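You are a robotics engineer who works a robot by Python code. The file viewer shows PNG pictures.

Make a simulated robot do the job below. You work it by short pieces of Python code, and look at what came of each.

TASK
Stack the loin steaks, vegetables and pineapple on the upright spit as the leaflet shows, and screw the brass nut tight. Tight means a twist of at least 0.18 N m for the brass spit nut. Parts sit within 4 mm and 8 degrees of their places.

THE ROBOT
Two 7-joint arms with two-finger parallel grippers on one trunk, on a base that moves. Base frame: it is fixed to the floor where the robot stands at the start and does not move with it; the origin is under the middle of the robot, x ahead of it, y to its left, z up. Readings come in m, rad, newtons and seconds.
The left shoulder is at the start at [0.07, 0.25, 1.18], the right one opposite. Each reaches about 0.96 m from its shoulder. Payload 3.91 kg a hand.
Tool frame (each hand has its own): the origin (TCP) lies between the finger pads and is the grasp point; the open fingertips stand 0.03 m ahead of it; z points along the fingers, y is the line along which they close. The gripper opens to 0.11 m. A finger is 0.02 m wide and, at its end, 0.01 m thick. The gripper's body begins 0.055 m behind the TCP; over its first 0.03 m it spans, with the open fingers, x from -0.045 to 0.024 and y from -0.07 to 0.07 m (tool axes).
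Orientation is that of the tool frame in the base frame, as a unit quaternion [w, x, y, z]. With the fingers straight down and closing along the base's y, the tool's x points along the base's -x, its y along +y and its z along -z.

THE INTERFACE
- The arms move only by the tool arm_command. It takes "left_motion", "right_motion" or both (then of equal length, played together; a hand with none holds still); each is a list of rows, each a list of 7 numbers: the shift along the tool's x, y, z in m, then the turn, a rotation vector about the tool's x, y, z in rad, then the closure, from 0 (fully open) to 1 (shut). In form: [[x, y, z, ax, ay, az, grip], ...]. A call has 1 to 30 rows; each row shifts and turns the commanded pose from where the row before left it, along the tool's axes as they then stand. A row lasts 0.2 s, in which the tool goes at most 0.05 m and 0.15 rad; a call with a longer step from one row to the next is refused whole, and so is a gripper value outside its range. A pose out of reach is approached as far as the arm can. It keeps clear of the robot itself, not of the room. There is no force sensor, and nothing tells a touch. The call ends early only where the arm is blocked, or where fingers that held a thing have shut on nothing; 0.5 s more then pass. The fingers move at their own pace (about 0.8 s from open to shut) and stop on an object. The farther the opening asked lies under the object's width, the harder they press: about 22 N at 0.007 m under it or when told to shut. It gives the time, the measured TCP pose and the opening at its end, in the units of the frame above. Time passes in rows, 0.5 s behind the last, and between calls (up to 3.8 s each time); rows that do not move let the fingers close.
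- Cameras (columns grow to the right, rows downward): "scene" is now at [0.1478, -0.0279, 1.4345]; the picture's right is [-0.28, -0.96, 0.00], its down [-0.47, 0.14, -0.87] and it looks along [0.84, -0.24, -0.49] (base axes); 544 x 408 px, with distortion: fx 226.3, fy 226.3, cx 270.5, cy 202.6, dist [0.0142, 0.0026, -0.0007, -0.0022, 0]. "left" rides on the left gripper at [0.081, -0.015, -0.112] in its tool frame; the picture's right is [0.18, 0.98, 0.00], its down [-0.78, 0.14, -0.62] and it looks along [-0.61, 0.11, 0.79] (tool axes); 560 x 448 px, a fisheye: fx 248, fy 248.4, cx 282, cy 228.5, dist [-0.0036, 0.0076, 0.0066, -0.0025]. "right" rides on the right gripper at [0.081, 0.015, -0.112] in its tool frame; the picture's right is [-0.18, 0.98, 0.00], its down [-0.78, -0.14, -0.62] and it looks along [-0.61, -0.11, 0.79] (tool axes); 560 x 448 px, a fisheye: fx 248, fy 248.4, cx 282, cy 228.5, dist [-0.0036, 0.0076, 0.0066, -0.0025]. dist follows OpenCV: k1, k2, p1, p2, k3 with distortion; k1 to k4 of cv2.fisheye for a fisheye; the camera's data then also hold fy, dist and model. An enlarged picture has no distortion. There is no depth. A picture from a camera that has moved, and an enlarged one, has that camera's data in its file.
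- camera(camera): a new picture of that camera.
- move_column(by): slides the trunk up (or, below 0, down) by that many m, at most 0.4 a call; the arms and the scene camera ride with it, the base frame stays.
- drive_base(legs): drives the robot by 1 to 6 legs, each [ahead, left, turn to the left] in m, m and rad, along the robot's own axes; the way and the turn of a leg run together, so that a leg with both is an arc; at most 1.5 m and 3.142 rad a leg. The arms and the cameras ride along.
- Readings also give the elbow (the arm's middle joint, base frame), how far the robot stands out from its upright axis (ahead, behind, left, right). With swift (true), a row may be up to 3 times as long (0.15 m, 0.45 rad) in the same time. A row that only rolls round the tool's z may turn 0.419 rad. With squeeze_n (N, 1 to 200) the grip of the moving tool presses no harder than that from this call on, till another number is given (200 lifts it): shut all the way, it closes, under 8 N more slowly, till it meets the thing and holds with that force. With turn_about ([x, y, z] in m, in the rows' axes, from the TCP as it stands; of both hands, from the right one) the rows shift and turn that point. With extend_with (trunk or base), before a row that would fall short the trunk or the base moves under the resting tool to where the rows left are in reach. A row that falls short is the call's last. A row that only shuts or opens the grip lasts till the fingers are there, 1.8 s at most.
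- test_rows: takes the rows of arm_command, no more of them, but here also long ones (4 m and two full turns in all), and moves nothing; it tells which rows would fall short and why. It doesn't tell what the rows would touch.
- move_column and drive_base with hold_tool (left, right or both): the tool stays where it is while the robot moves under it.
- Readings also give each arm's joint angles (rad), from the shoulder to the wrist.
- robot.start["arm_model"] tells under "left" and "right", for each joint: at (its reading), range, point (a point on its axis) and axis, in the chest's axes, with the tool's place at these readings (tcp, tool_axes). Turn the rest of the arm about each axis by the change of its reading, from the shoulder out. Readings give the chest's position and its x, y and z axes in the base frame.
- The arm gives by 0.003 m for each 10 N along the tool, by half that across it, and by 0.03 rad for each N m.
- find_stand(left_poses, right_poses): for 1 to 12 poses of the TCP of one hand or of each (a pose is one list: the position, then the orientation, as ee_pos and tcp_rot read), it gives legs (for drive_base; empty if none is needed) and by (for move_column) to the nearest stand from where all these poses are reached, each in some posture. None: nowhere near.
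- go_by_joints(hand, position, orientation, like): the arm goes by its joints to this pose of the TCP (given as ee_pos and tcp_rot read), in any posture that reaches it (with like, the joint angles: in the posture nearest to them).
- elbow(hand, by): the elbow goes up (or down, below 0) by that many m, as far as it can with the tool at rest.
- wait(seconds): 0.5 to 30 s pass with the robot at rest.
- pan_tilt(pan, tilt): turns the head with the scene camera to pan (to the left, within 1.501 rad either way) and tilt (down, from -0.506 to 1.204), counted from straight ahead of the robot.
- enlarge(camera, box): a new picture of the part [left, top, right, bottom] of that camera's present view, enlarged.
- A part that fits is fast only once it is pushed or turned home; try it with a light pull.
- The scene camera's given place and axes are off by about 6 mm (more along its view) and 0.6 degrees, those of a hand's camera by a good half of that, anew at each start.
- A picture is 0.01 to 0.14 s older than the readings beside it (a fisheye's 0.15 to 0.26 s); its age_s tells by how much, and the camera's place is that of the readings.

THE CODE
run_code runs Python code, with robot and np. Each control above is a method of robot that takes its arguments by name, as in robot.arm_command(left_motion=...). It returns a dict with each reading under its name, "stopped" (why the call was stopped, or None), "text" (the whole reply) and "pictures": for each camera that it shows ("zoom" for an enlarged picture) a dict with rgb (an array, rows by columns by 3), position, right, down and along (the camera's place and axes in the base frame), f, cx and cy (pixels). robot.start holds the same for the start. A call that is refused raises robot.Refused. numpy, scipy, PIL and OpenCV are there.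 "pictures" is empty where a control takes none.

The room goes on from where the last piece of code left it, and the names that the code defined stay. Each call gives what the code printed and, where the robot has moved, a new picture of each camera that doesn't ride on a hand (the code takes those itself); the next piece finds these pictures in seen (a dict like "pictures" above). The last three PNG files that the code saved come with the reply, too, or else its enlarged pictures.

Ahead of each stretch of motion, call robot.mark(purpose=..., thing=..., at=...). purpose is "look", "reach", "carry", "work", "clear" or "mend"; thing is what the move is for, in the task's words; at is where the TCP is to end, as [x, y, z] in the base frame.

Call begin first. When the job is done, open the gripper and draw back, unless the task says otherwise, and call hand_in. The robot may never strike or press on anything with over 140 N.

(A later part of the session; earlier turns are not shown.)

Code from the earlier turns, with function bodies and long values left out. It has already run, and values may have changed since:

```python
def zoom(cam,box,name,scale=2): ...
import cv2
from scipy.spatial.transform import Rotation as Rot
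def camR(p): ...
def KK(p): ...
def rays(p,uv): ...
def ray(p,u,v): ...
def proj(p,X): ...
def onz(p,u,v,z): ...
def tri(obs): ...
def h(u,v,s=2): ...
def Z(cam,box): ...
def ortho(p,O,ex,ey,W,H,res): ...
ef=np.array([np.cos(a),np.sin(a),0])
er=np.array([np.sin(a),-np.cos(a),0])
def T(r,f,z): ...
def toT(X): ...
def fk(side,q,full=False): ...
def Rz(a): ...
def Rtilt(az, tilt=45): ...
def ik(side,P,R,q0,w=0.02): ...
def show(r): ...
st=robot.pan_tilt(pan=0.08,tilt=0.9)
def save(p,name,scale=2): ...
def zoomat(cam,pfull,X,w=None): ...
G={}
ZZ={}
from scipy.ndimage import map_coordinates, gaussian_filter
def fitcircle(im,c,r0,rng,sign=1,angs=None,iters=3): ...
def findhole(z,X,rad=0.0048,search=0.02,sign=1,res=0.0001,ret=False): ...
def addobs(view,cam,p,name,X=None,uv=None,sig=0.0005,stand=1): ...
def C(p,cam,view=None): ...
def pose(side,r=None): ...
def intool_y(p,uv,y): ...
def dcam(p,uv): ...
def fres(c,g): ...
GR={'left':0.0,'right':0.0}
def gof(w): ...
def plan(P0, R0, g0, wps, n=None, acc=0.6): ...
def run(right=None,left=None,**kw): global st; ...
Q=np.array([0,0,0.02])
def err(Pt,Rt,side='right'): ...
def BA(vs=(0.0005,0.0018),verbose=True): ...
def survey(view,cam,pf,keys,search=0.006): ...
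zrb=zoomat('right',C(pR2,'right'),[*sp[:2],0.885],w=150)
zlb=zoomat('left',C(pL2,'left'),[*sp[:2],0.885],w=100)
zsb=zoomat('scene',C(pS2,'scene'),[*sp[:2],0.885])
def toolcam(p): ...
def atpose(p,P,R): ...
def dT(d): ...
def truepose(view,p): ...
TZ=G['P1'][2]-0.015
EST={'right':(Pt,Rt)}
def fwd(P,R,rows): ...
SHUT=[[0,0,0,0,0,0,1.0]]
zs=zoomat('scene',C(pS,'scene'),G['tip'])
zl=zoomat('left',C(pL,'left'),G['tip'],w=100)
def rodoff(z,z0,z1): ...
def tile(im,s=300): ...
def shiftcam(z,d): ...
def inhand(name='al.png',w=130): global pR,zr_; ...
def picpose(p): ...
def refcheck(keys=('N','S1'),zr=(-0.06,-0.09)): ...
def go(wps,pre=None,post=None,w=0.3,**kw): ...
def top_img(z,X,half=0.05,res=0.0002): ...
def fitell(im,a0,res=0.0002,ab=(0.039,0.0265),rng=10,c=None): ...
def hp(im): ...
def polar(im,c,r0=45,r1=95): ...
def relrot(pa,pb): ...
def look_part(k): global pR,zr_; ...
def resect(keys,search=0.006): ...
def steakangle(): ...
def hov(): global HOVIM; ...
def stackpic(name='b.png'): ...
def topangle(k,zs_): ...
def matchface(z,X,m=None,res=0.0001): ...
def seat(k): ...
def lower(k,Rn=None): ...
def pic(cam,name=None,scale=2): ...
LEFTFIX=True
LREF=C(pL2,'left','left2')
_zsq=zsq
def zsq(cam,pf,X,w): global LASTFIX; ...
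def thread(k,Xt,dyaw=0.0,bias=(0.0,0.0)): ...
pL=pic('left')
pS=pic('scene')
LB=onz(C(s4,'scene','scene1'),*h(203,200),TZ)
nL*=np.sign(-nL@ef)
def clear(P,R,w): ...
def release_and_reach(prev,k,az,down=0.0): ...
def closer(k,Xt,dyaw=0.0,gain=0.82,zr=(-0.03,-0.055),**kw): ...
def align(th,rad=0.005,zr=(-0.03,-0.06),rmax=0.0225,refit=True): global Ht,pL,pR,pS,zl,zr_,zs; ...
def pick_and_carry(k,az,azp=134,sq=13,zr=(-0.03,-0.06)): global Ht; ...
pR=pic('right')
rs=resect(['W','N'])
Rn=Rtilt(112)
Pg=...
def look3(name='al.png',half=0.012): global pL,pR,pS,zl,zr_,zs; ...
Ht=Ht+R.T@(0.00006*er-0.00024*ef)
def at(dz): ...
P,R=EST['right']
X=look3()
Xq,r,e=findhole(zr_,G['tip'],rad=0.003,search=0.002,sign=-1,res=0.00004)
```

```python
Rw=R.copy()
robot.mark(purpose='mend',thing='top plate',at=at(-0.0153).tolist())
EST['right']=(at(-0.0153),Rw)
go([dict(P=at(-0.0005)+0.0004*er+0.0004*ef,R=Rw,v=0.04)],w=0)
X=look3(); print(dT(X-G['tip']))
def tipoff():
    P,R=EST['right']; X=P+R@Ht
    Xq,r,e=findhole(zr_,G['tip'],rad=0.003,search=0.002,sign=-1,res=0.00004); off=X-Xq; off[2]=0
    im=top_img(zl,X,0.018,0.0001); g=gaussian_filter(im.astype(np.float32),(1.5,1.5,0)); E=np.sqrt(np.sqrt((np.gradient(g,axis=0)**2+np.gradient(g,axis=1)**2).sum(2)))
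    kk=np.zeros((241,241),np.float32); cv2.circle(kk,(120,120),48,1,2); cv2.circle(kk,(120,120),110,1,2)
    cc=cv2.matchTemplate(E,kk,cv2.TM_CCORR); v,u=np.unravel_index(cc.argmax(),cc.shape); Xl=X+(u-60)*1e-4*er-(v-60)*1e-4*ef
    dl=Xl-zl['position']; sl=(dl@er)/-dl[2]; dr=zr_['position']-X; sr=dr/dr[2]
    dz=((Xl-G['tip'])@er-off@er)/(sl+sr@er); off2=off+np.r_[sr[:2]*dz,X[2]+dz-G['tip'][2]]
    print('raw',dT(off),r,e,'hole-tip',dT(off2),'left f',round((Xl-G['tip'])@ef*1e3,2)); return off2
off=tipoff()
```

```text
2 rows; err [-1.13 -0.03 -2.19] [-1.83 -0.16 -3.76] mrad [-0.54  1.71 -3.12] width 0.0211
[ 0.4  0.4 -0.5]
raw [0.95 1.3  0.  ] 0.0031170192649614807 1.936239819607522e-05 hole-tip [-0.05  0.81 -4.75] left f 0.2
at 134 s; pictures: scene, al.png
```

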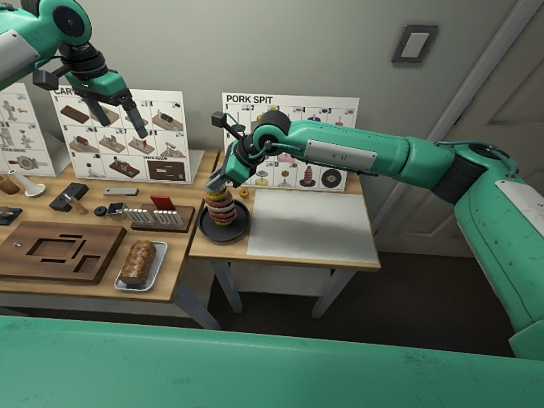

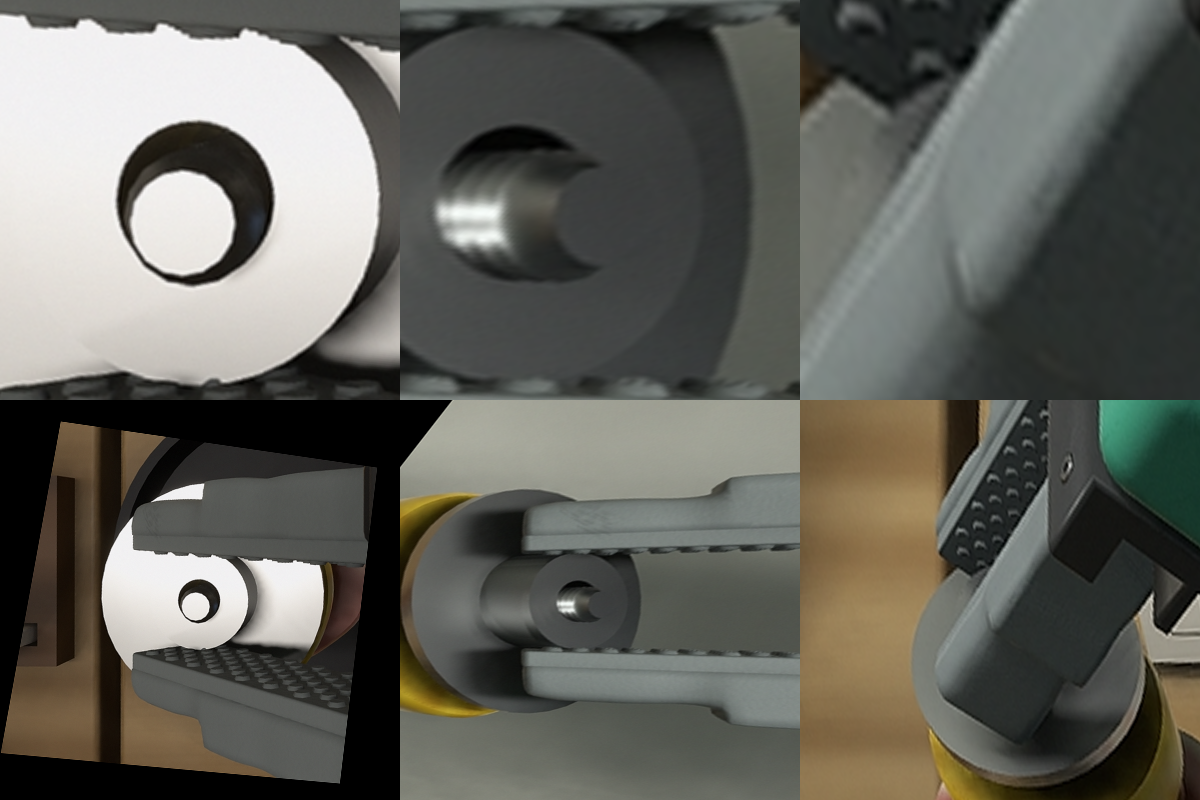

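```python
robot.mark(purpose='carry',thing='top plate',at=at(-0.0153).tolist())
EST['right']=(at(-0.0045)+0.0004*ef-0.0002*er,Rw)
go([dict(P=at(-0.0148),R=Rw,v=0.025)],w=0)
X=look3(); off=tipoff()
```

```text
3 rows; err [-0.21 -1.39  2.41] [-0.47 -0.37  3.03] mrad [ 0.37  1.82 -1.97] width 0.0211
raw [-0.63 -1.28  0.  ] 0.0029674612870220496 1.0285198539698115e-05 hole-tip [  0.25  -0.85 -11.09] left f -0.7
at 135 s; pictures: scene, al.png
```

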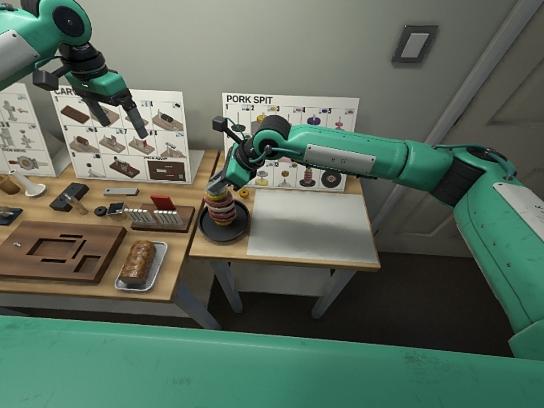

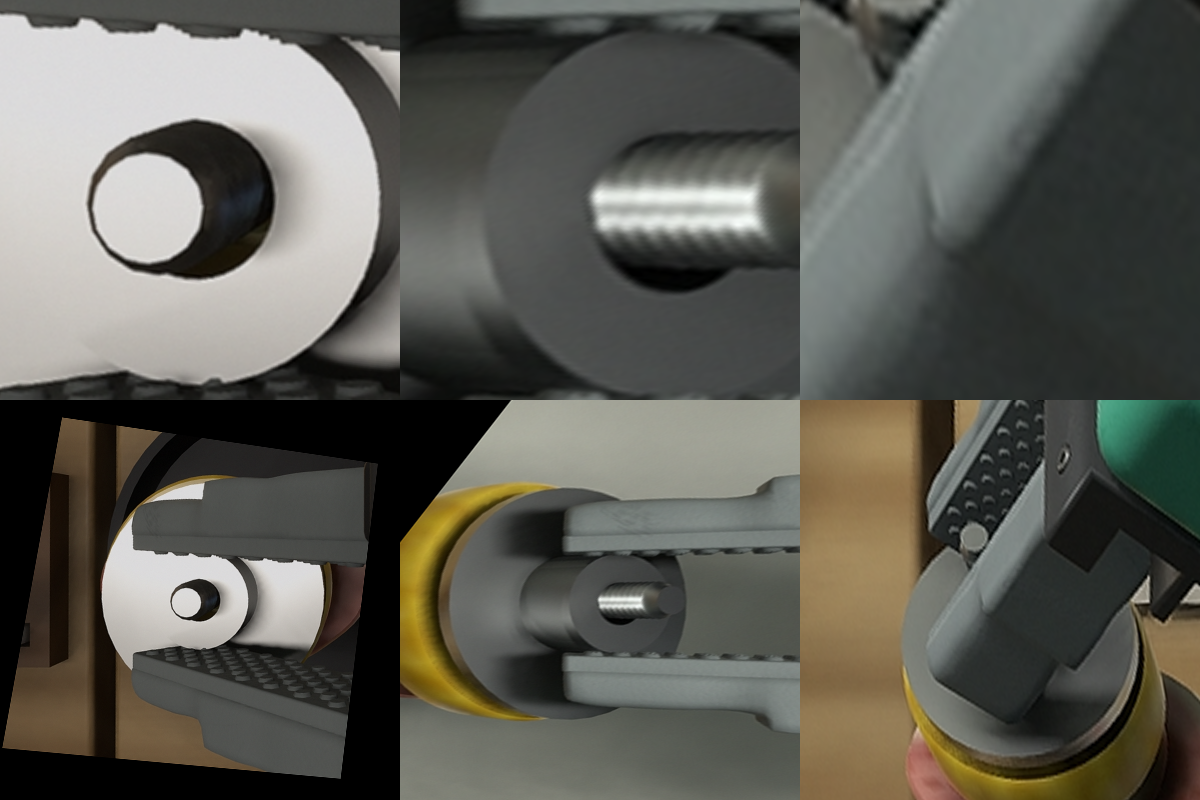

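```python
# pan rim from earlier views
for zz_ in (C(zrb,'right','right2'),C(zlb,'left','left2'),C(zsb,'scene','scene2')):
    Xc=np.r_[G['tip'][:2],TZ+0.025]; im=top_img(zz_,Xc,0.095,0.0003); d=Xc-zz_['position']; a0=np.arctan2(-(d@ef),d@er)
    c,r,e=fitcircle(im,(316,316),266,14,1,angs=a0+np.linspace(-1.2,1.2,60)); print('rim',(c-316.6)*0.3,r*0.3,e)
def gpts(w):
    g=np.linspace(0,1,6); out=[]
    def box(x0,x1,y0,y1,z0,z1): out.extend([[x0+(x1-x0)*a,y0+(y1-y0)*b,z0+(z1-z0)*c] for a in g for b in g for c in g])
    box(-.045,.024,-.07,0,-.055,-.1); box(-.045,.024,0,.07,-.055,-.1); box(.068,.112,-.005,.036,-.098,-.145)
    for s in(-1,1): box(-.01,.01,s*w/2,s*(w/2+.01),.03,.008); box(-.01,.01,s*w/2,s*(w/2+.018),.008,-.055)
    return np.array(out)
def clears(P,R,w):
    X=P+gpts(w)@R.T; d=X-G['tip']; r=d@er; f=d@ef; z=X[:,2]-TZ; rho=np.hypot(r,f)
    def cyl(rad,top): return np.hypot(np.maximum(rho-rad,0),np.maximum(z-top,0)).min()
    ell=1/np.sqrt((r/rho/.041)**2+(f/rho/.029)**2)
    return (np.array([((X-LB)@nL).min(),cyl(.081,.026),min(cyl(ell,.134),cyl(.03,.164),cyl(.012,.191))])*1e3).round(1)
for az in (235,240,245,250,255,260,270,285,300): R_=Rtilt(az,0); print(az,clears(np.r_[G['N'][:2],TZ+0.036],R_,0.043))
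```

```text
rim [ 2.3939 -0.6057] 79.15299768008668 0.19600448434647433
rim [-1.951  -0.0574] 79.467350348659 0.07644972942631512
rim [0.7768 1.9131] 79.72051943324097 0.21072142308852904
235 [27.5 14.5  0. ]
240 [25.3 11.6  0.2]
245 [23.1  8.9  8.7]
250 [19.5  6.6 17.1]
255 [16.5  4.7 24.6]
260 [13.9  3.2 21.8]
270 [10.3  2.  17.8]
285 [ 9.   2.1 19.3]
300 [12.4  2.  20.2]
at 135 s; pictures: none, as the robot has not moved
```

```python
P,R=EST['right']; RN=Rtilt(250,0); PgN=np.r_[G['N'][:2],TZ+0.036]
wps=[dict(P=P+0.05*er+0.0*ef+[0,0,0.035],R=R,v=0.14,b=0.02),dict(P=np.r_[G['N'][:2],1.03]+0.005*er,R=RN,g=gof(0.043),b=0.02),dict(P=PgN+[0,0,0.04],v=0.14)]
rows=plan(P,R,gof(0.043),wps)
cl=np.array([clears(*fwd(P,R,rows[:i+1]),0.043) for i in range(len(rows))]); print(cl.T)
t=robot.test_rows(right_motion=rows)['text']; print(t)
if cl[2:].min()>8 and 'every row' in t:
    robot.mark(purpose='clear',thing='top plate',at=wps[0]['P'].tolist())
    go([],pre=[[*(R.T@[0,0,-0.002]).tolist(),0,0,0,1.0],[0,0,0,0,0,0,gof(0.043)]])
    robot.mark(purpose='reach',thing='brass spit nut',at=PgN.tolist())
    go(wps,w=0.6); show(st)
    pR=pic('right','a.png',1.5); rs=resect(['N']); _=stackpic()
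```

```text
[[176.4 183.8 178.2 170.  161.1 152.5 145.4 139.7 135.4 132.3 130.5 129.7 129.9 126.5 114.4 103.5  94.5  88.3  72.7  59.4  46.2  38.6]
 [150.1 166.  169.  165.9 161.4 156.3 151.5 146.9 142.6 138.7 135.6 133.2 131.8 131.2 129.8 127.5 122.  115.6  92.1  64.6  37.6  23. ]
 [  9.2  24.4  31.3  32.7  33.   34.1  32.5  31.7  33.3  33.7  34.5  36.8  39.4  42.7  47.1  51.9  53.2  54.   48.6  31.7  30.   27.5]]
every row is in reach
2 rows; err [-0.78 -0.83  3.21] [-0.27 -0.71  2.43] mrad [-1.73 -0.41 -1.23] width 0.0433
22 rows; err [-0.35  0.73  2.07] [-1.94 -0.64  0.09] mrad [-0.08 -3.49  1.15] width 0.0433
stopped None
clock 140.6
left_ee_pos [0.6487, 0.1854, 1.1604]
left_tcp_rot [-0.002, -0.208, 0.978, -0.002]
left_grip_width 0.1099
left_joint angles [1.588, 1.047, -1.346, 1.641, 1.595, -1.81, 0.26]
right_ee_pos [0.8593, 0.0126, 0.9346]
right_tcp_rot [0.001, -0.574, 0.819, -0.002]
right_grip_width 0.0433
right_joint angles [1.408, -0.098, -1.689, 1.026, -1.662, 1.4, -2.464]
right_elbow [0.9531, -0.3427, 1.19]
robot x, y, heading [0.4862, -0.5215, 0.752]
chest position [0.4914, -0.5161, 1.2583]
resect ['N'] [ 0.89 -0.78 -0.48] [-0.18 -0.2  -0.  ] 0.7
at 141 s; pictures: scene, a.png, b.png
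```

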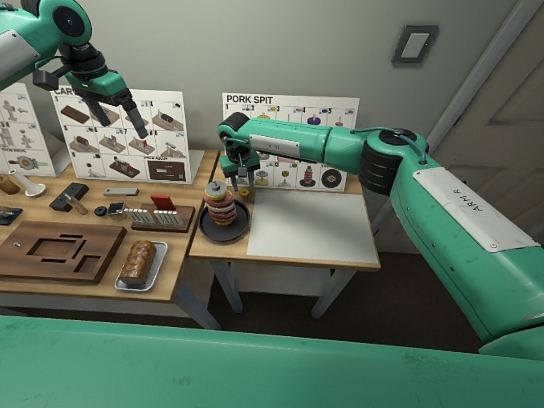

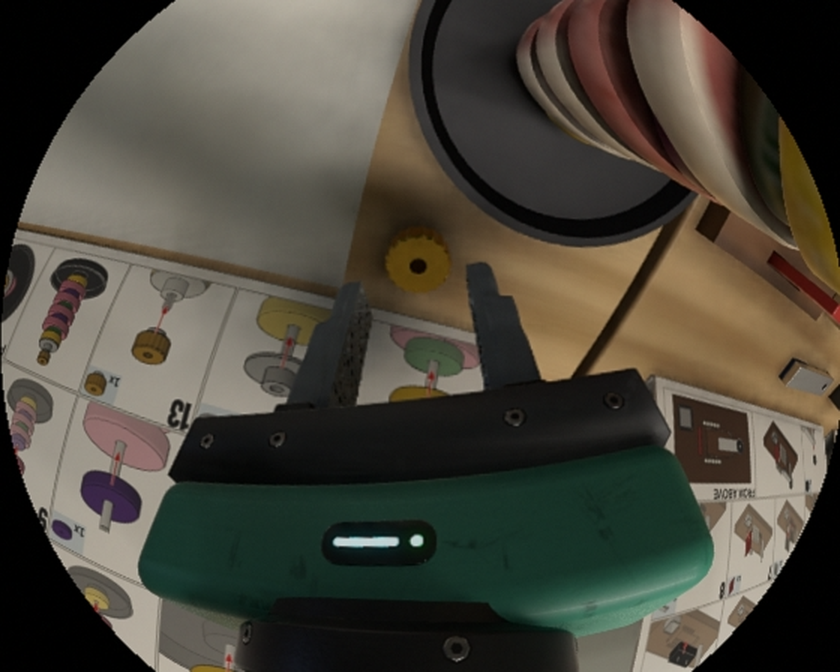

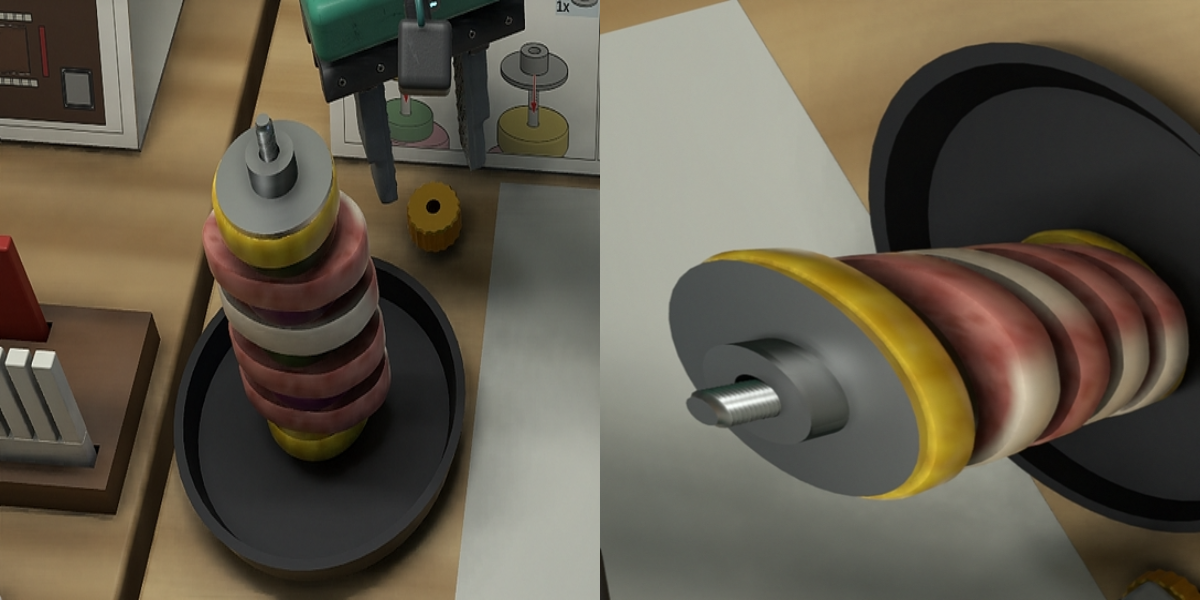

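```python
def circ(z,X,rads,search=0.004,res=0.00005,mask=None):
    n=int(max(rads)/res)+6; m=int(search/res); im=top_img(z,X,(n+m)*res,res); g=gaussian_filter(im.astype(np.float32),(2,2,0))
    E=np.sqrt(np.sqrt((np.gradient(g,axis=0)**2+np.gradient(g,axis=1)**2).sum(2)))
    kk=np.zeros((2*n+1,2*n+1),np.float32)
    for r in rads: cv2.circle(kk,(n,n),int(round(r/res)),1,2)
    cc=cv2.matchTemplate(E,kk,cv2.TM_CCORR); v,u=np.unravel_index(cc.argmax(),cc.shape); im=im.copy()
    for r in rads: cv2.circle(im,(int(u+n),int(v+n)),int(round(r/res)),(0,255,255),1)
    return X+(u-m)*res*er-(v-m)*res*ef,im
pL=pic('left'); pS=pic('scene'); REFZ={}; ob=[]; tl=[]
for cam,pf,w in (('scene',pS,70),('left',pL,66)):
    z=zsq(cam,pf,G['tip']-[0,0,.015],w); Xq,im=circ(z,G['tip'],[0.00302],0.002); print(cam,'tip',dT(Xq-G['tip'])); tl.append(tile(im))
    z=shiftcam(z,G['tip']-Xq); REFZ[cam]=z
    Xq,im=circ(z,G['tip']-[0,0,.0152],[0.011]); tl.append(tile(im)); ob.append((z,*proj(z,Xq)[0]))
HUB,e=tri(ob); print('hub top - tip',dT(HUB-G['tip']),e)
save(np.hstack(tl),'c.png',1)
EST['right']=rs
go([dict(P=PgN+[0,0,0.02],R=RN,v=0.08,b=0.005),dict(P=PgN,v=0.05)],w=0.3)
pR=pic('right','a.png',1.5); pL=pic('left'); pS=pic('scene'); P,R=EST['right']
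zr_=atpose(zsq('right',pR,G['N'],110),P,R); Xh,r,e=findhole(zr_,G['N'],rad=0.0044,search=0.004); print('nut seen-map',dT(Xh-G['N']),r,e,'in tool',R.T@(Xh-P))
save(np.hstack([tile(zr_['rgb'],500),tile(zsq('scene',pS,G['N'],70)['rgb'],500),tile(zsq('left',pL,G['N'],66)['rgb'],500)]),'b.png',1)
```

```text
scene tip [0.   0.35 0.  ]
left tip [-0.05  0.05  0.  ]
hub top - tip [  0.28  -0.67 -15.54] [0.0, 0.0]
4 rows; err [-0.67  2.56  1.57] [-0.13  0.79  0.45] mrad [ 0.93 -3.43  0.2 ] width 0.0433
nut seen-map [ 0.33 -0.93  0.  ] 0.004345921870510494 9.491133215121792e-05 in tool [0.0015 0.0002 0.0164]
at 142 s; pictures: scene, c.png, a.png, b.png
```

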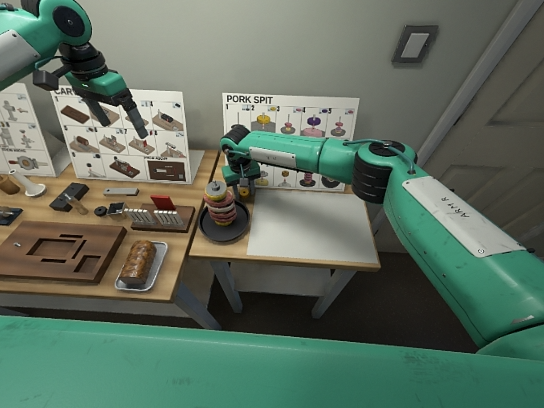

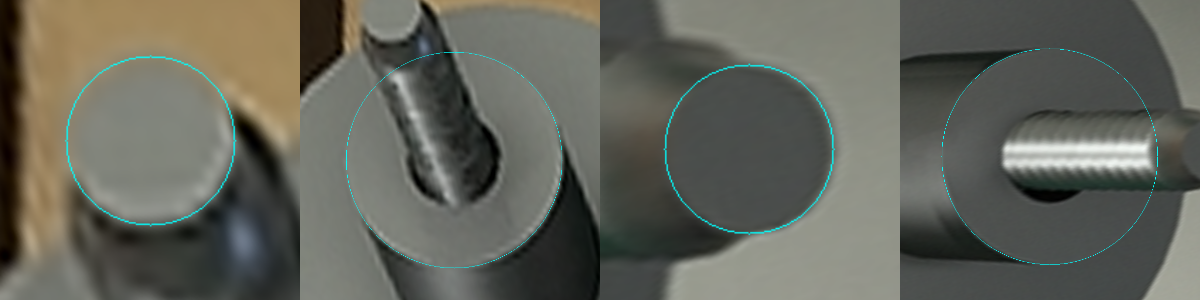

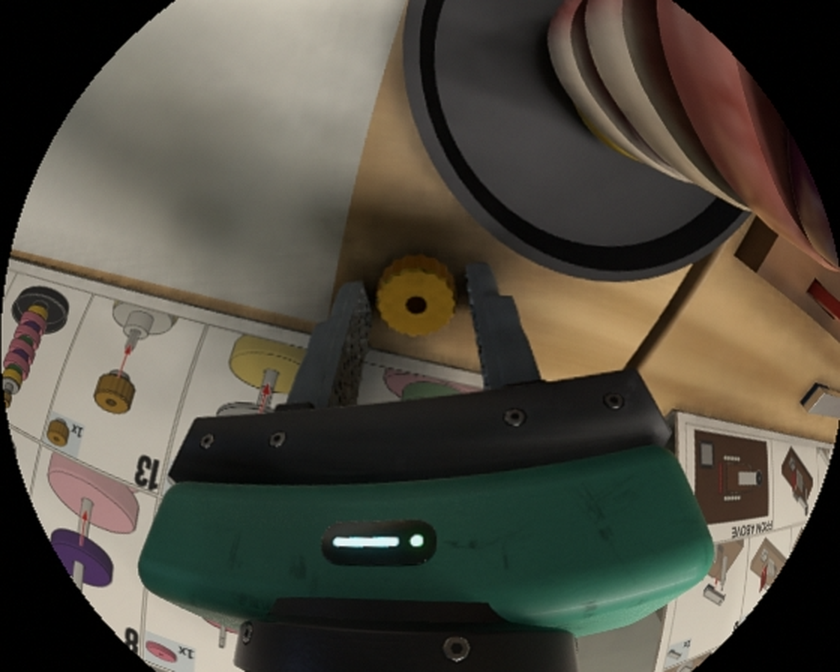

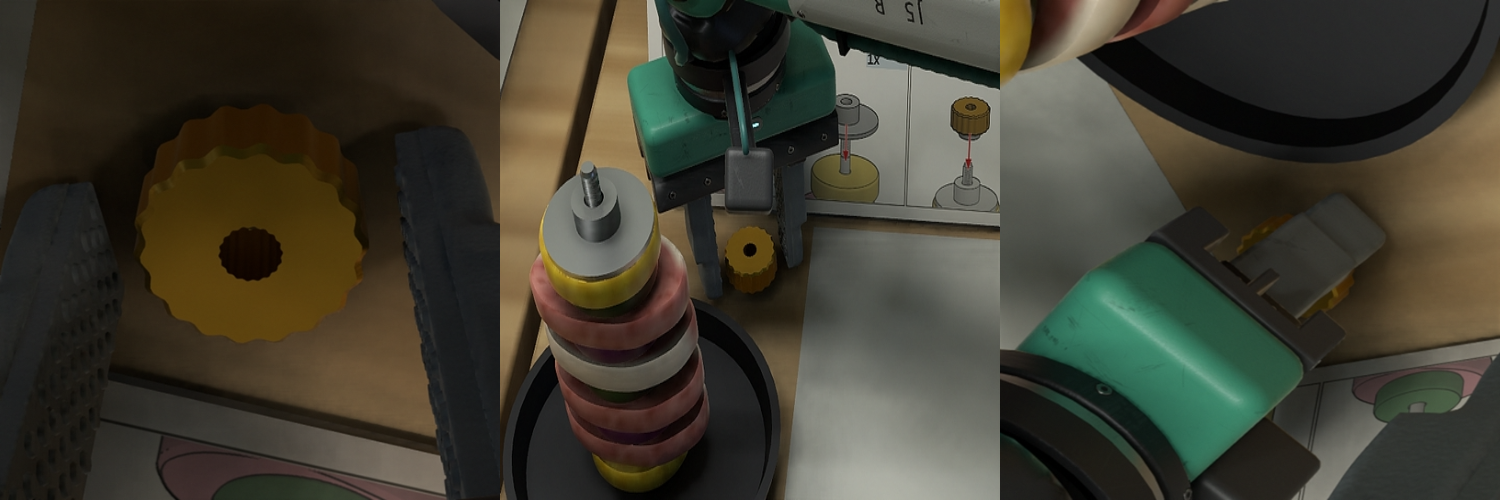

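```python
go([],pre=[[0.0008,0,0.0007,0,0,0,GR['right']]]+SHUT,squeeze_n=16,w=0.3)
if 0.027<st['right_grip_width']<0.036:
    Pg,Rg=EST['right']; Ht=np.array([0.0003,0,0.0163])
    Rp=Rz(np.radians(38))@Rg; tgt=G['tip']+[0,0,0.020+0.007]-Rp@Ht
    robot.mark(purpose='carry',thing='brass spit nut',at=tgt.tolist())
    dirn=Pg-tgt; dirn[2]=0; dirn/=np.linalg.norm(dirn)
    wps=[dict(P=Pg+[0,0,0.125],R=Rg,v=0.16,b=0.03),dict(P=tgt+0.055*dirn+[0,0,0.012],R=Rp,b=0.03),dict(P=tgt+0.01*dirn+[0,0,0.004],v=0.1,b=0),dict(P=tgt,v=0.035)]
    rows=plan(Pg,Rg,1,wps); cl=np.array([clears(*fwd(Pg,Rg,rows[:i+1]),0.033) for i in range(len(rows))]); print(cl.T)
    t=robot.test_rows(right_motion=rows)['text']; print(t)
    if cl.min()>8 and 'every row' in t: go(wps,w=0.5)
X=look3(half=0.02); print(dT(X-G['tip'])); print(st['text'])
```

```text
2 rows; err [-0.08  0.46  1.07] [-0.38  0.99 -0.11] mrad [-1.71  2.52  0.21] width 0.0311
[[ 27.5  42.1  56.9  72.4  86.7 100.3 116.5 133.9 151.6 163.6 179.8 193.3 198.7 202.4]
 [ 14.7  31.   60.   90.  111.6 129.2 146.4 163.5 177.9 184.2 186.1 182.8 180.5 178.1]
 [ 24.   30.1  30.5  46.3  49.2  40.5  32.   31.   26.7  23.2  21.1  17.8  15.5  13.9]]
every row is in reach
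14 rows; err [ 0.78 -0.18  0.68] [ 1.3 -0.4 -0.3] mrad [ 4.11 -0.82 -2.32] width 0.031
[ 0.53 -0.11 27.09]
clock: 145.8
left_ee_pos: [0.6486, 0.1854, 1.1604]
left_tcp_rot: [-0.002, -0.208, 0.978, -0.002]
left_grip_width: 0.1099
left_joint angles: [1.588, 1.045, -1.346, 1.641, 1.595, -1.81, 0.26]
left_elbow: [0.2959, 0.1041, 1.2661]
right_ee_pos: [0.7459, -0.0325, 1.0913]
right_tcp_rot: [-0.002, 0.808, -0.589, 0.001]
right_grip_width: 0.031
right_joint angles: [1.62, -0.099, -1.56, 1.386, -1.531, 1.585, -2.782]
right_elbow: [0.9573, -0.3421, 1.2784]
right joints allow a turn about the tool's z of: [5.76, -0.175]
trunk travel left (down, up): [-0.693, 0.247]
robot x, y, heading: [0.4862, -0.5215, 0.752]
stands out: [0.655, 0.29, 0.666, 0.312]
chest position: [0.491, -0.5161, 1.2583]
chest axes: [[0.7268, 0.6868, -0.0041], [-0.6868, 0.7268, -0.0022], [0.0015, 0.0044, 1.0]]
head pan, tilt: [0.079, 0.901]
at 146 s; pictures: scene, al.png
```

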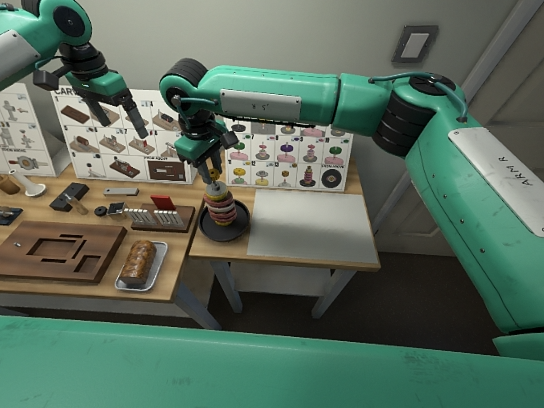

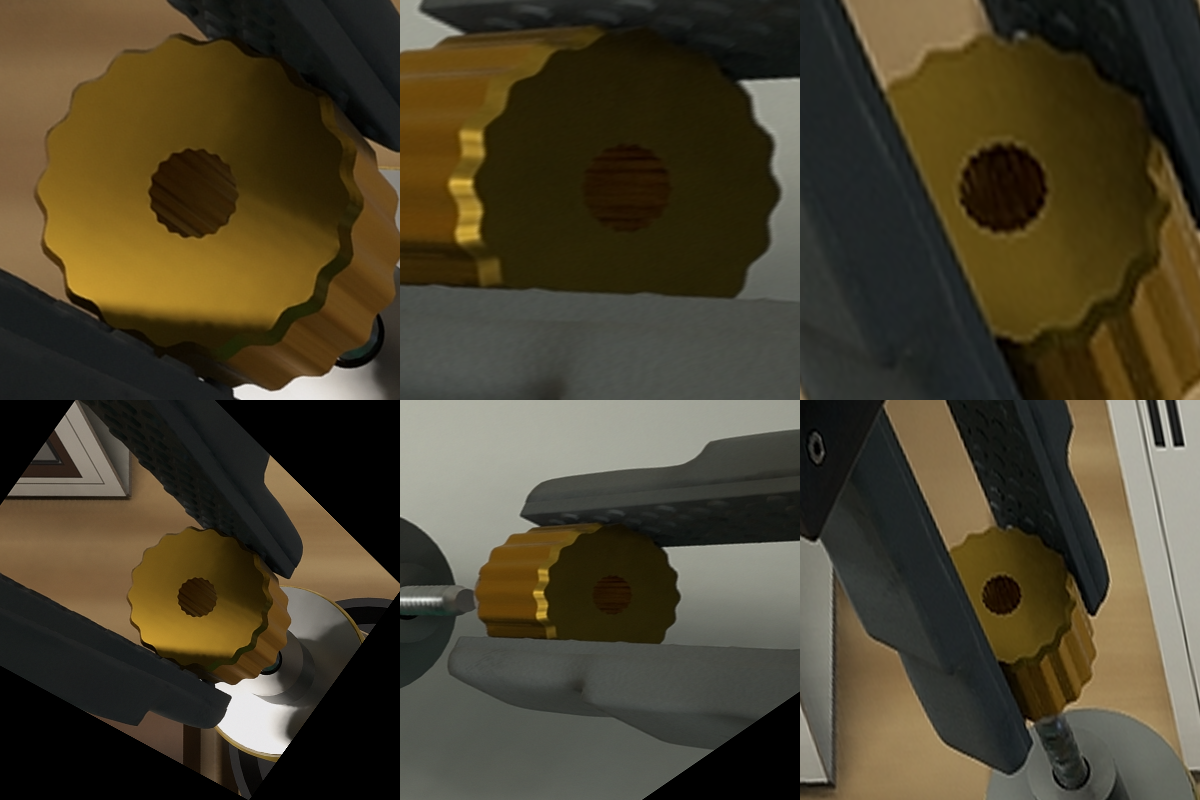

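```python
def edge(im):
    g=gaussian_filter(np.log(im.astype(np.float32)+25),(1.5,1.5,0)); return np.sqrt(np.sqrt((np.gradient(g,axis=0)**2+np.gradient(g,axis=1)**2).sum(2))).astype(np.float32)
def reg(cam,z):
    X=G['tip']-[0,0,0.0275]; res=0.0001; A=edge(top_img(REFZ[cam],X,0.036,res)); B=edge(top_img(z,X,0.040,res))
    yy,xx=np.mgrid[:720,:720]; x=(xx-360)*res; y=-(yy-360)*res; d=z['position']-X; d=np.array([d@er,d@ef]); d/=np.linalg.norm(d)
    m=(np.hypot(x,y)>0.024)&(np.hypot(x,y)<0.035)&(x*d[0]+y*d[1]>-0.002)
    cc=cv2.matchTemplate(B,A,cv2.TM_CCOEFF_NORMED,mask=m.astype(np.float32)); v,u=np.unravel_index(np.nanargmax(cc),cc.shape)
    s=(u-40)*res*er-(v-40)*res*ef; print(cam,'reg',dT(s),round(float(cc[v,u]),2)); return shiftcam(z,-s)
LASTFIX=np.zeros(3)
def zsq(cam,pf,X,w):
    z=_zsq(cam,pf,X,w)
    if cam=='left' and LEFTFIX:
        for k in ('position','right','down','along'): z[k]=LREF[k]
    return z
def side(z,X,hw=0.025,up=0.02,dn=0.05,res=0.000125):
    d=X-z['position']; d[2]=0; d/=np.linalg.norm(d); lat=np.array([d[1],-d[0],0])
    im=ortho(z,X-hw*lat+[0,0,up],lat,np.array([0,0,-1.]),2*hw+1e-6,up+dn+1e-6,res).copy()
    for o in (-0.016,-0.004,0.004,0.016): im[::6,int((hw+o)/res)]=(0,255,255)
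    return im
def nutpose(name='al.png'):
    global pR,pL,pS,zs,zl,zr_
    pR=pic('right'); pL=pic('left'); pS=pic('scene'); P,R=EST['right']; X=P+R@Ht
    zr_=atpose(zsq('right',pR,X,110),P,R); zl=reg('left',zsq('left',pL,G['tip']-[0,0,.01],66)); zs=reg('scene',zsq('scene',pS,G['tip']-[0,0,.01],70))
    ob=[];tl=[]
    for z in (zl,zs):
        Xq,im=circ(z,X,[0.00438],0.006); ob.append((z,*proj(z,Xq)[0])); tl.append(tile(im,400))
    Xt,e=tri(ob); Xq,im=circ(zr_,X,[0.00438],0.004); tl.append(tile(im,400))
    print('nut top - tip',dT(Xt-G['tip']),e,'expected',dT(X-G['tip']),'in tool',(R.T@(Xq-P)*1e3).round(2))
    save(np.vstack([np.hstack(tl),np.hstack([side(zl,Xt),side(zs,Xt),side(zr_,Xq)])]),name,1); return Xt
Xt=nutpose()
for nm,(P,R) in (('reading',pose('right')),('pic',picpose(pR)),('est',EST['right'])): print(nm,dT(R[:,2]))
```

```text
left reg [-0.9 -0.  -0. ] 0.9
scene reg [-0.1  0.2  0. ] 0.82
nut top - tip [ 1.42  0.72 27.99] [0.0006, 0.0006] expected [ 0.53 -0.11 27.09] in tool [-0.64 -0.32 16.3 ]
reading [   1.28    4.28 -999.99]
pic [   1.09    3.9  -999.99]
est [    0.77     2.04 -1000.  ]
at 146 s; pictures: al.png
```

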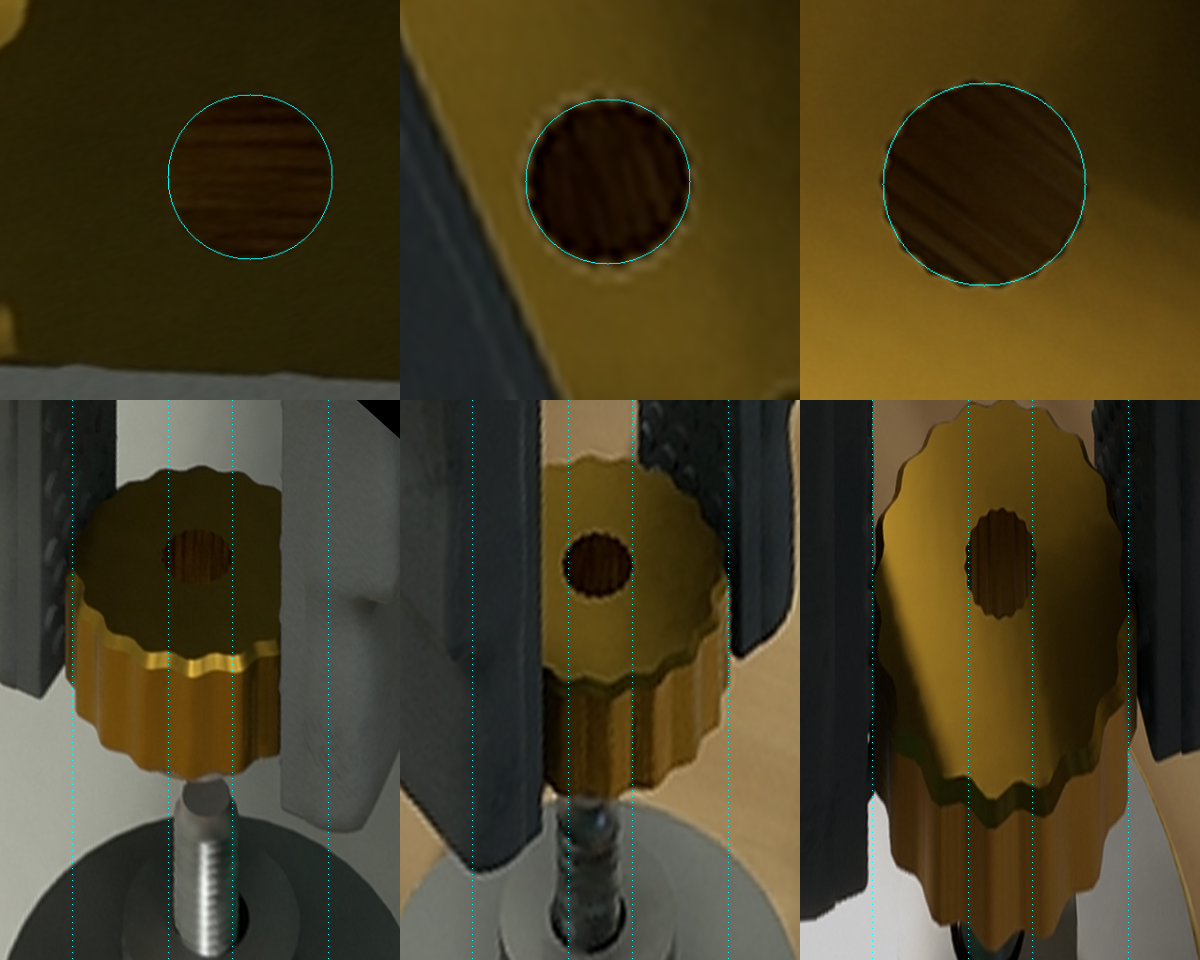

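```python
def knurl(z,X,angs=None,res=0.00005):
    im=top_img(z,X,0.02,res); g=gaussian_filter(np.log(im.astype(float)+20),(1.5,1.5,0)); E=np.sqrt(np.sqrt((np.gradient(g,axis=0)**2+np.gradient(g,axis=1)**2).sum(2)))
    t=np.radians(np.arange(0,360,1.0) if angs is None else angs); best=[]
    for n in (18,):
      for ph in np.arange(0,360/n,0.5):
        for s in np.arange(0.0148,0.0158,0.00002):
            r=s*(1+0.025*np.cos(n*(t-np.radians(ph))))/res
            best.append((map_coordinates(E,[400-r*np.sin(t),400+r*np.cos(t)],order=1).mean(),n,ph,s))
    b=max(best); r=b[3]*(1+0.025*np.cos(b[1]*(t-np.radians(b[2]))))/res; im=im.copy()
    for a,bb in zip(400+r*np.cos(t),400-r*np.sin(t)): cv2.circle(im,(int(a),int(bb)),1,(0,255,255),-1)
    return b,im
z0=C(ZZ['right3','N'],'right','right3'); X0,_=circ(z0,G['N'],[0.00438]); b0,i0=knurl(z0,X0)
P,R=EST['right']; Xq,_=circ(zr_,P+R@Ht,[0.00438]); b1,i1=knurl(zr_,Xq); print(b0,b1)
o=zr_['position']; Xn=o+(Xq-o)*b0[3]/b1[3]; print(R.T@(Xn-P)*1e3)
save(np.hstack([i0,i1]),'a.png',0.8)
```

```text
(np.float64(0.34599333305744795), 18, np.float64(19.5), np.float64(0.015039999999999991)) (np.float64(0.34970462874576536), 18, np.float64(18.0), np.float64(0.015219999999999984))
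[ 0.3039 -0.1137 14.8139]
at 146 s; pictures: a.png
```

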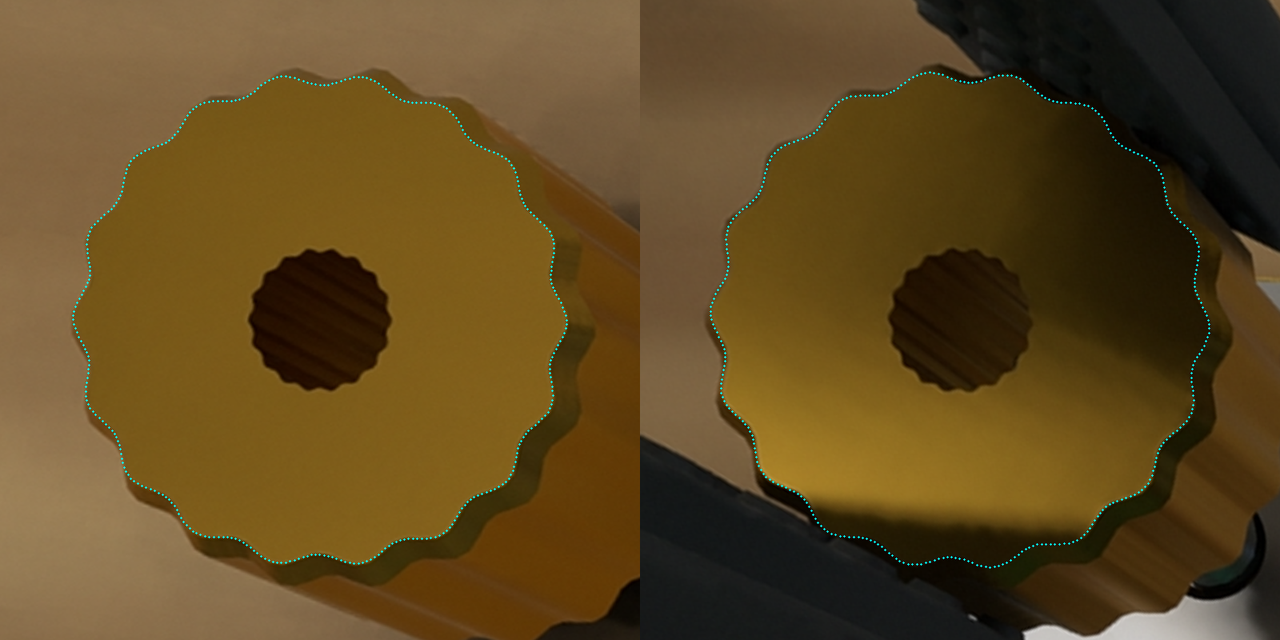

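```python
Ht=np.array([0.0001,-0.0001,0.0152]); P,R=EST['right']
EST['right']=(G['tip']+0.0008*er+0.0008*ef+[0,0,0.028]-R@Ht,R); Rs=Rtilt(288,0)
go([dict(P=G['tip']+[0,0,0.0215]-Rs@Ht,R=Rs,v=0.015)],post=[[0,0,0,0,0,0,1.0]],w=0)
Xt=nutpose()
```

```text
4 rows; err [-0.38  1.11  1.28] [-1.39 -1.55  0.01] mrad [ 3.66 -0.01 -1.75] width 0.031
left reg [-0.8  0.1  0. ] 0.89
scene reg [-0.1  0.3  0. ] 0.8
nut top - tip [ 0.39 -0.64 21.48] [0.0, 0.0] expected [-0.   0.  21.5] in tool [ 0.1  -0.21 15.2 ]
at 147 s; pictures: scene, al.png
```

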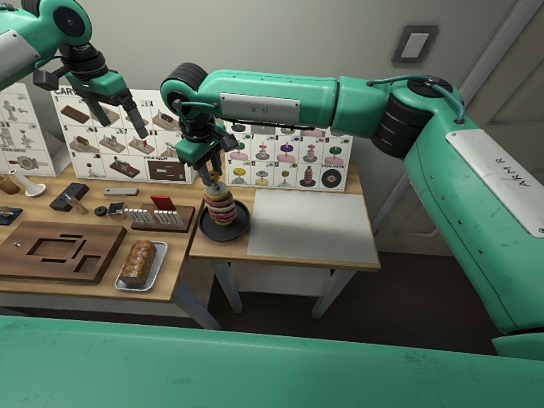

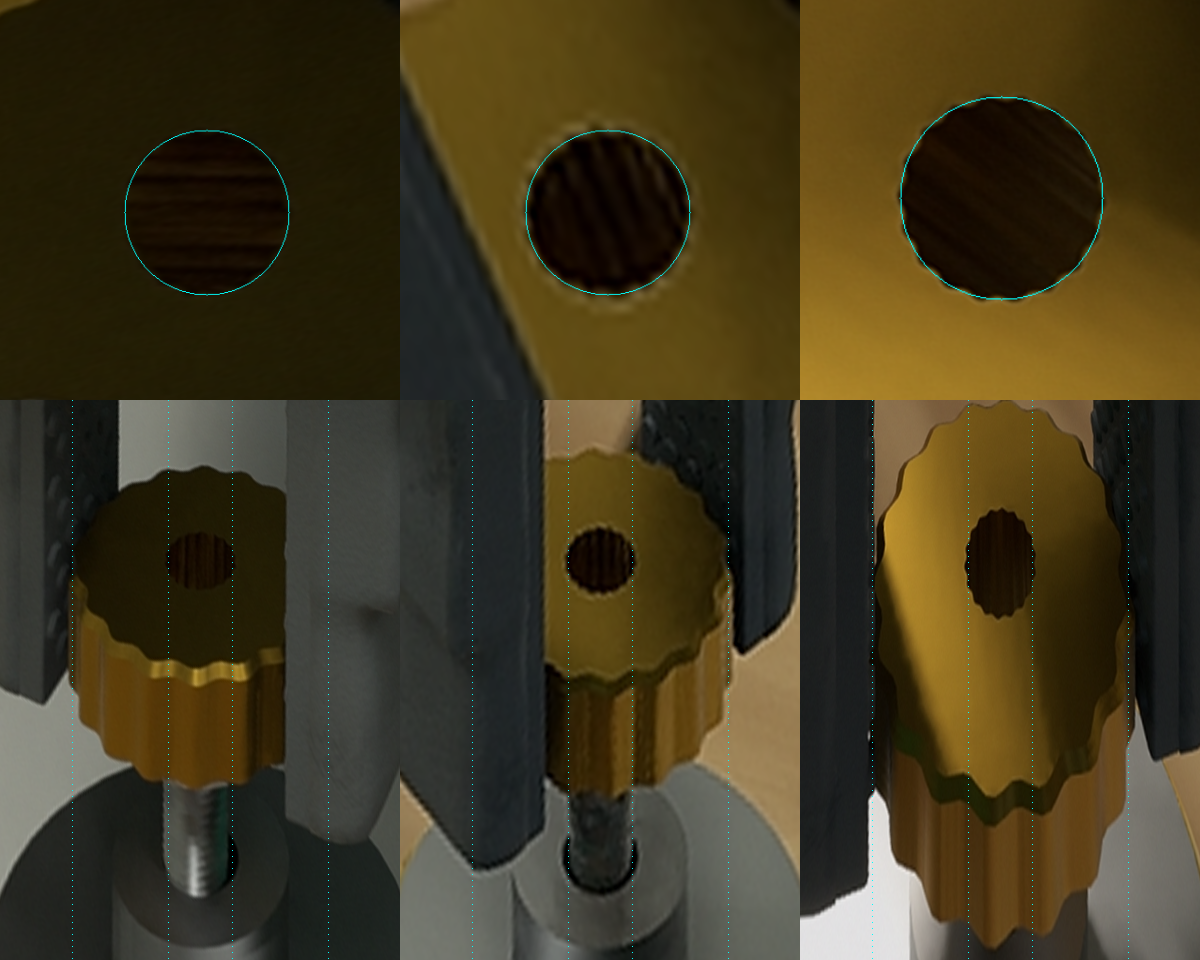

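```python
P,R=EST['right']; EST['right']=(P+0.0002*er-0.0004*ef,R)
HOLD=[[0,0,0,0,0,0,1.0]]
def go(wps,pre=None,post=None,w=0.0,**kw):
    P0,R0=EST['right']; rows=list(pre or [])
    g0=rows[-1][6] if rows else GR['right']
    if wps: rows+=plan(*fwd(P0,R0,rows),g0,wps)
    rows+=list(post or [])
    ok=run(rows,**kw); Pp,Rp=fwd(P0,R0,rows); Pm,Rm=pose('right'); P2,R2=picpose(pic('right'))
    dP=(Pm+P2)/2-Pp; dR=(Rot.from_matrix(Rm@Rp.T).as_rotvec()+Rot.from_matrix(R2@Rp.T).as_rotvec())/2
    print(len(rows),'rows; err',dT(Pm-Pp),dT(P2-Pp),'mrad',dT(dR),'width',st['right_grip_width'],'q7',st['right_joint angles'][6])
    if not ok: w=1.0
    EST['right']=(Pp+w*dP,Rot.from_rotvec(w*dR).as_matrix()@Rp)
    return ok
go([dict(P=G['tip']+[0,0,0.016]-Rs@Ht,R=Rs,v=0.012)],post=HOLD)
Xt=nutpose()
```

```text
4 rows; err [ 0.57 -0.21  2.08] [-1.35  0.36  0.36] mrad [-1.03  2.04 -3.3 ] width 0.031 q7 -2.782
left reg [-0.5 -0.1 -0. ] 0.89
scene reg [0.1 0.3 0. ] 0.77
nut top - tip [ 0.64 -0.84 17.24] [0.0001, 0.0001] expected [-0.  0. 16.] in tool [ 0.1  -0.21 15.2 ]
at 148 s; pictures: scene, al.png
```

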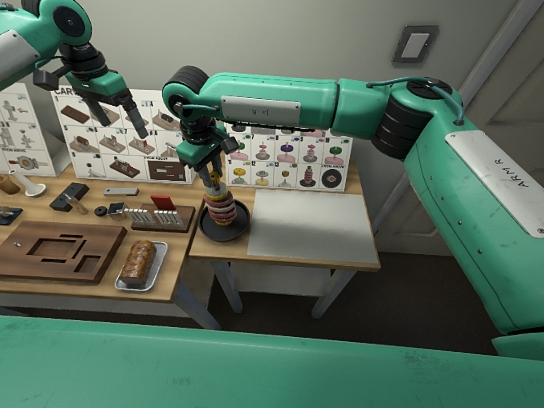

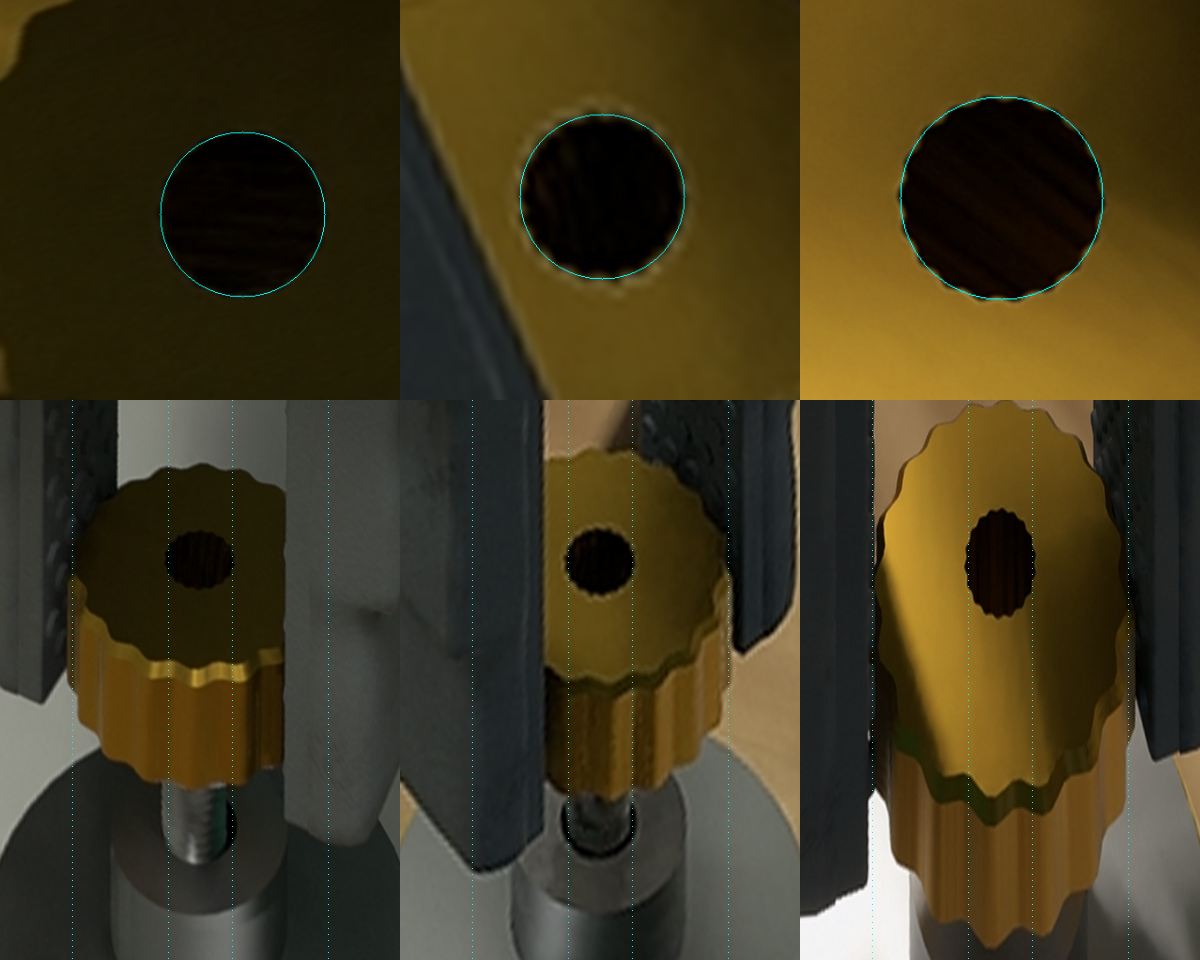

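```python
P,R=EST['right']; EST['right']=(P+0.0005*er-0.00065*ef,R)
go([dict(P=G['tip']+[0,0,0.0157]-Rs@Ht,R=Rs,v=0.006,b=0),dict(P=G['tip']+[0,0,0.0135]-Rs@Ht,v=0.01)],post=HOLD)
Xt=nutpose()
```

```text
3 rows; err [-1.    0.61  1.68] [-0.72 -0.06 -0.45] mrad [-5.12 -0.54 -0.74] width 0.031 q7 -2.786
left reg [-1.   0.3  0. ] 0.88
scene reg [-0.1  0.4  0. ] 0.74
nut top - tip [ 0.59 -0.72 14.8 ] [0.0002, 0.0002] expected [-0.   0.  13.5] in tool [ 0.1  -0.21 15.2 ]
at 149 s; pictures: scene, al.png
```

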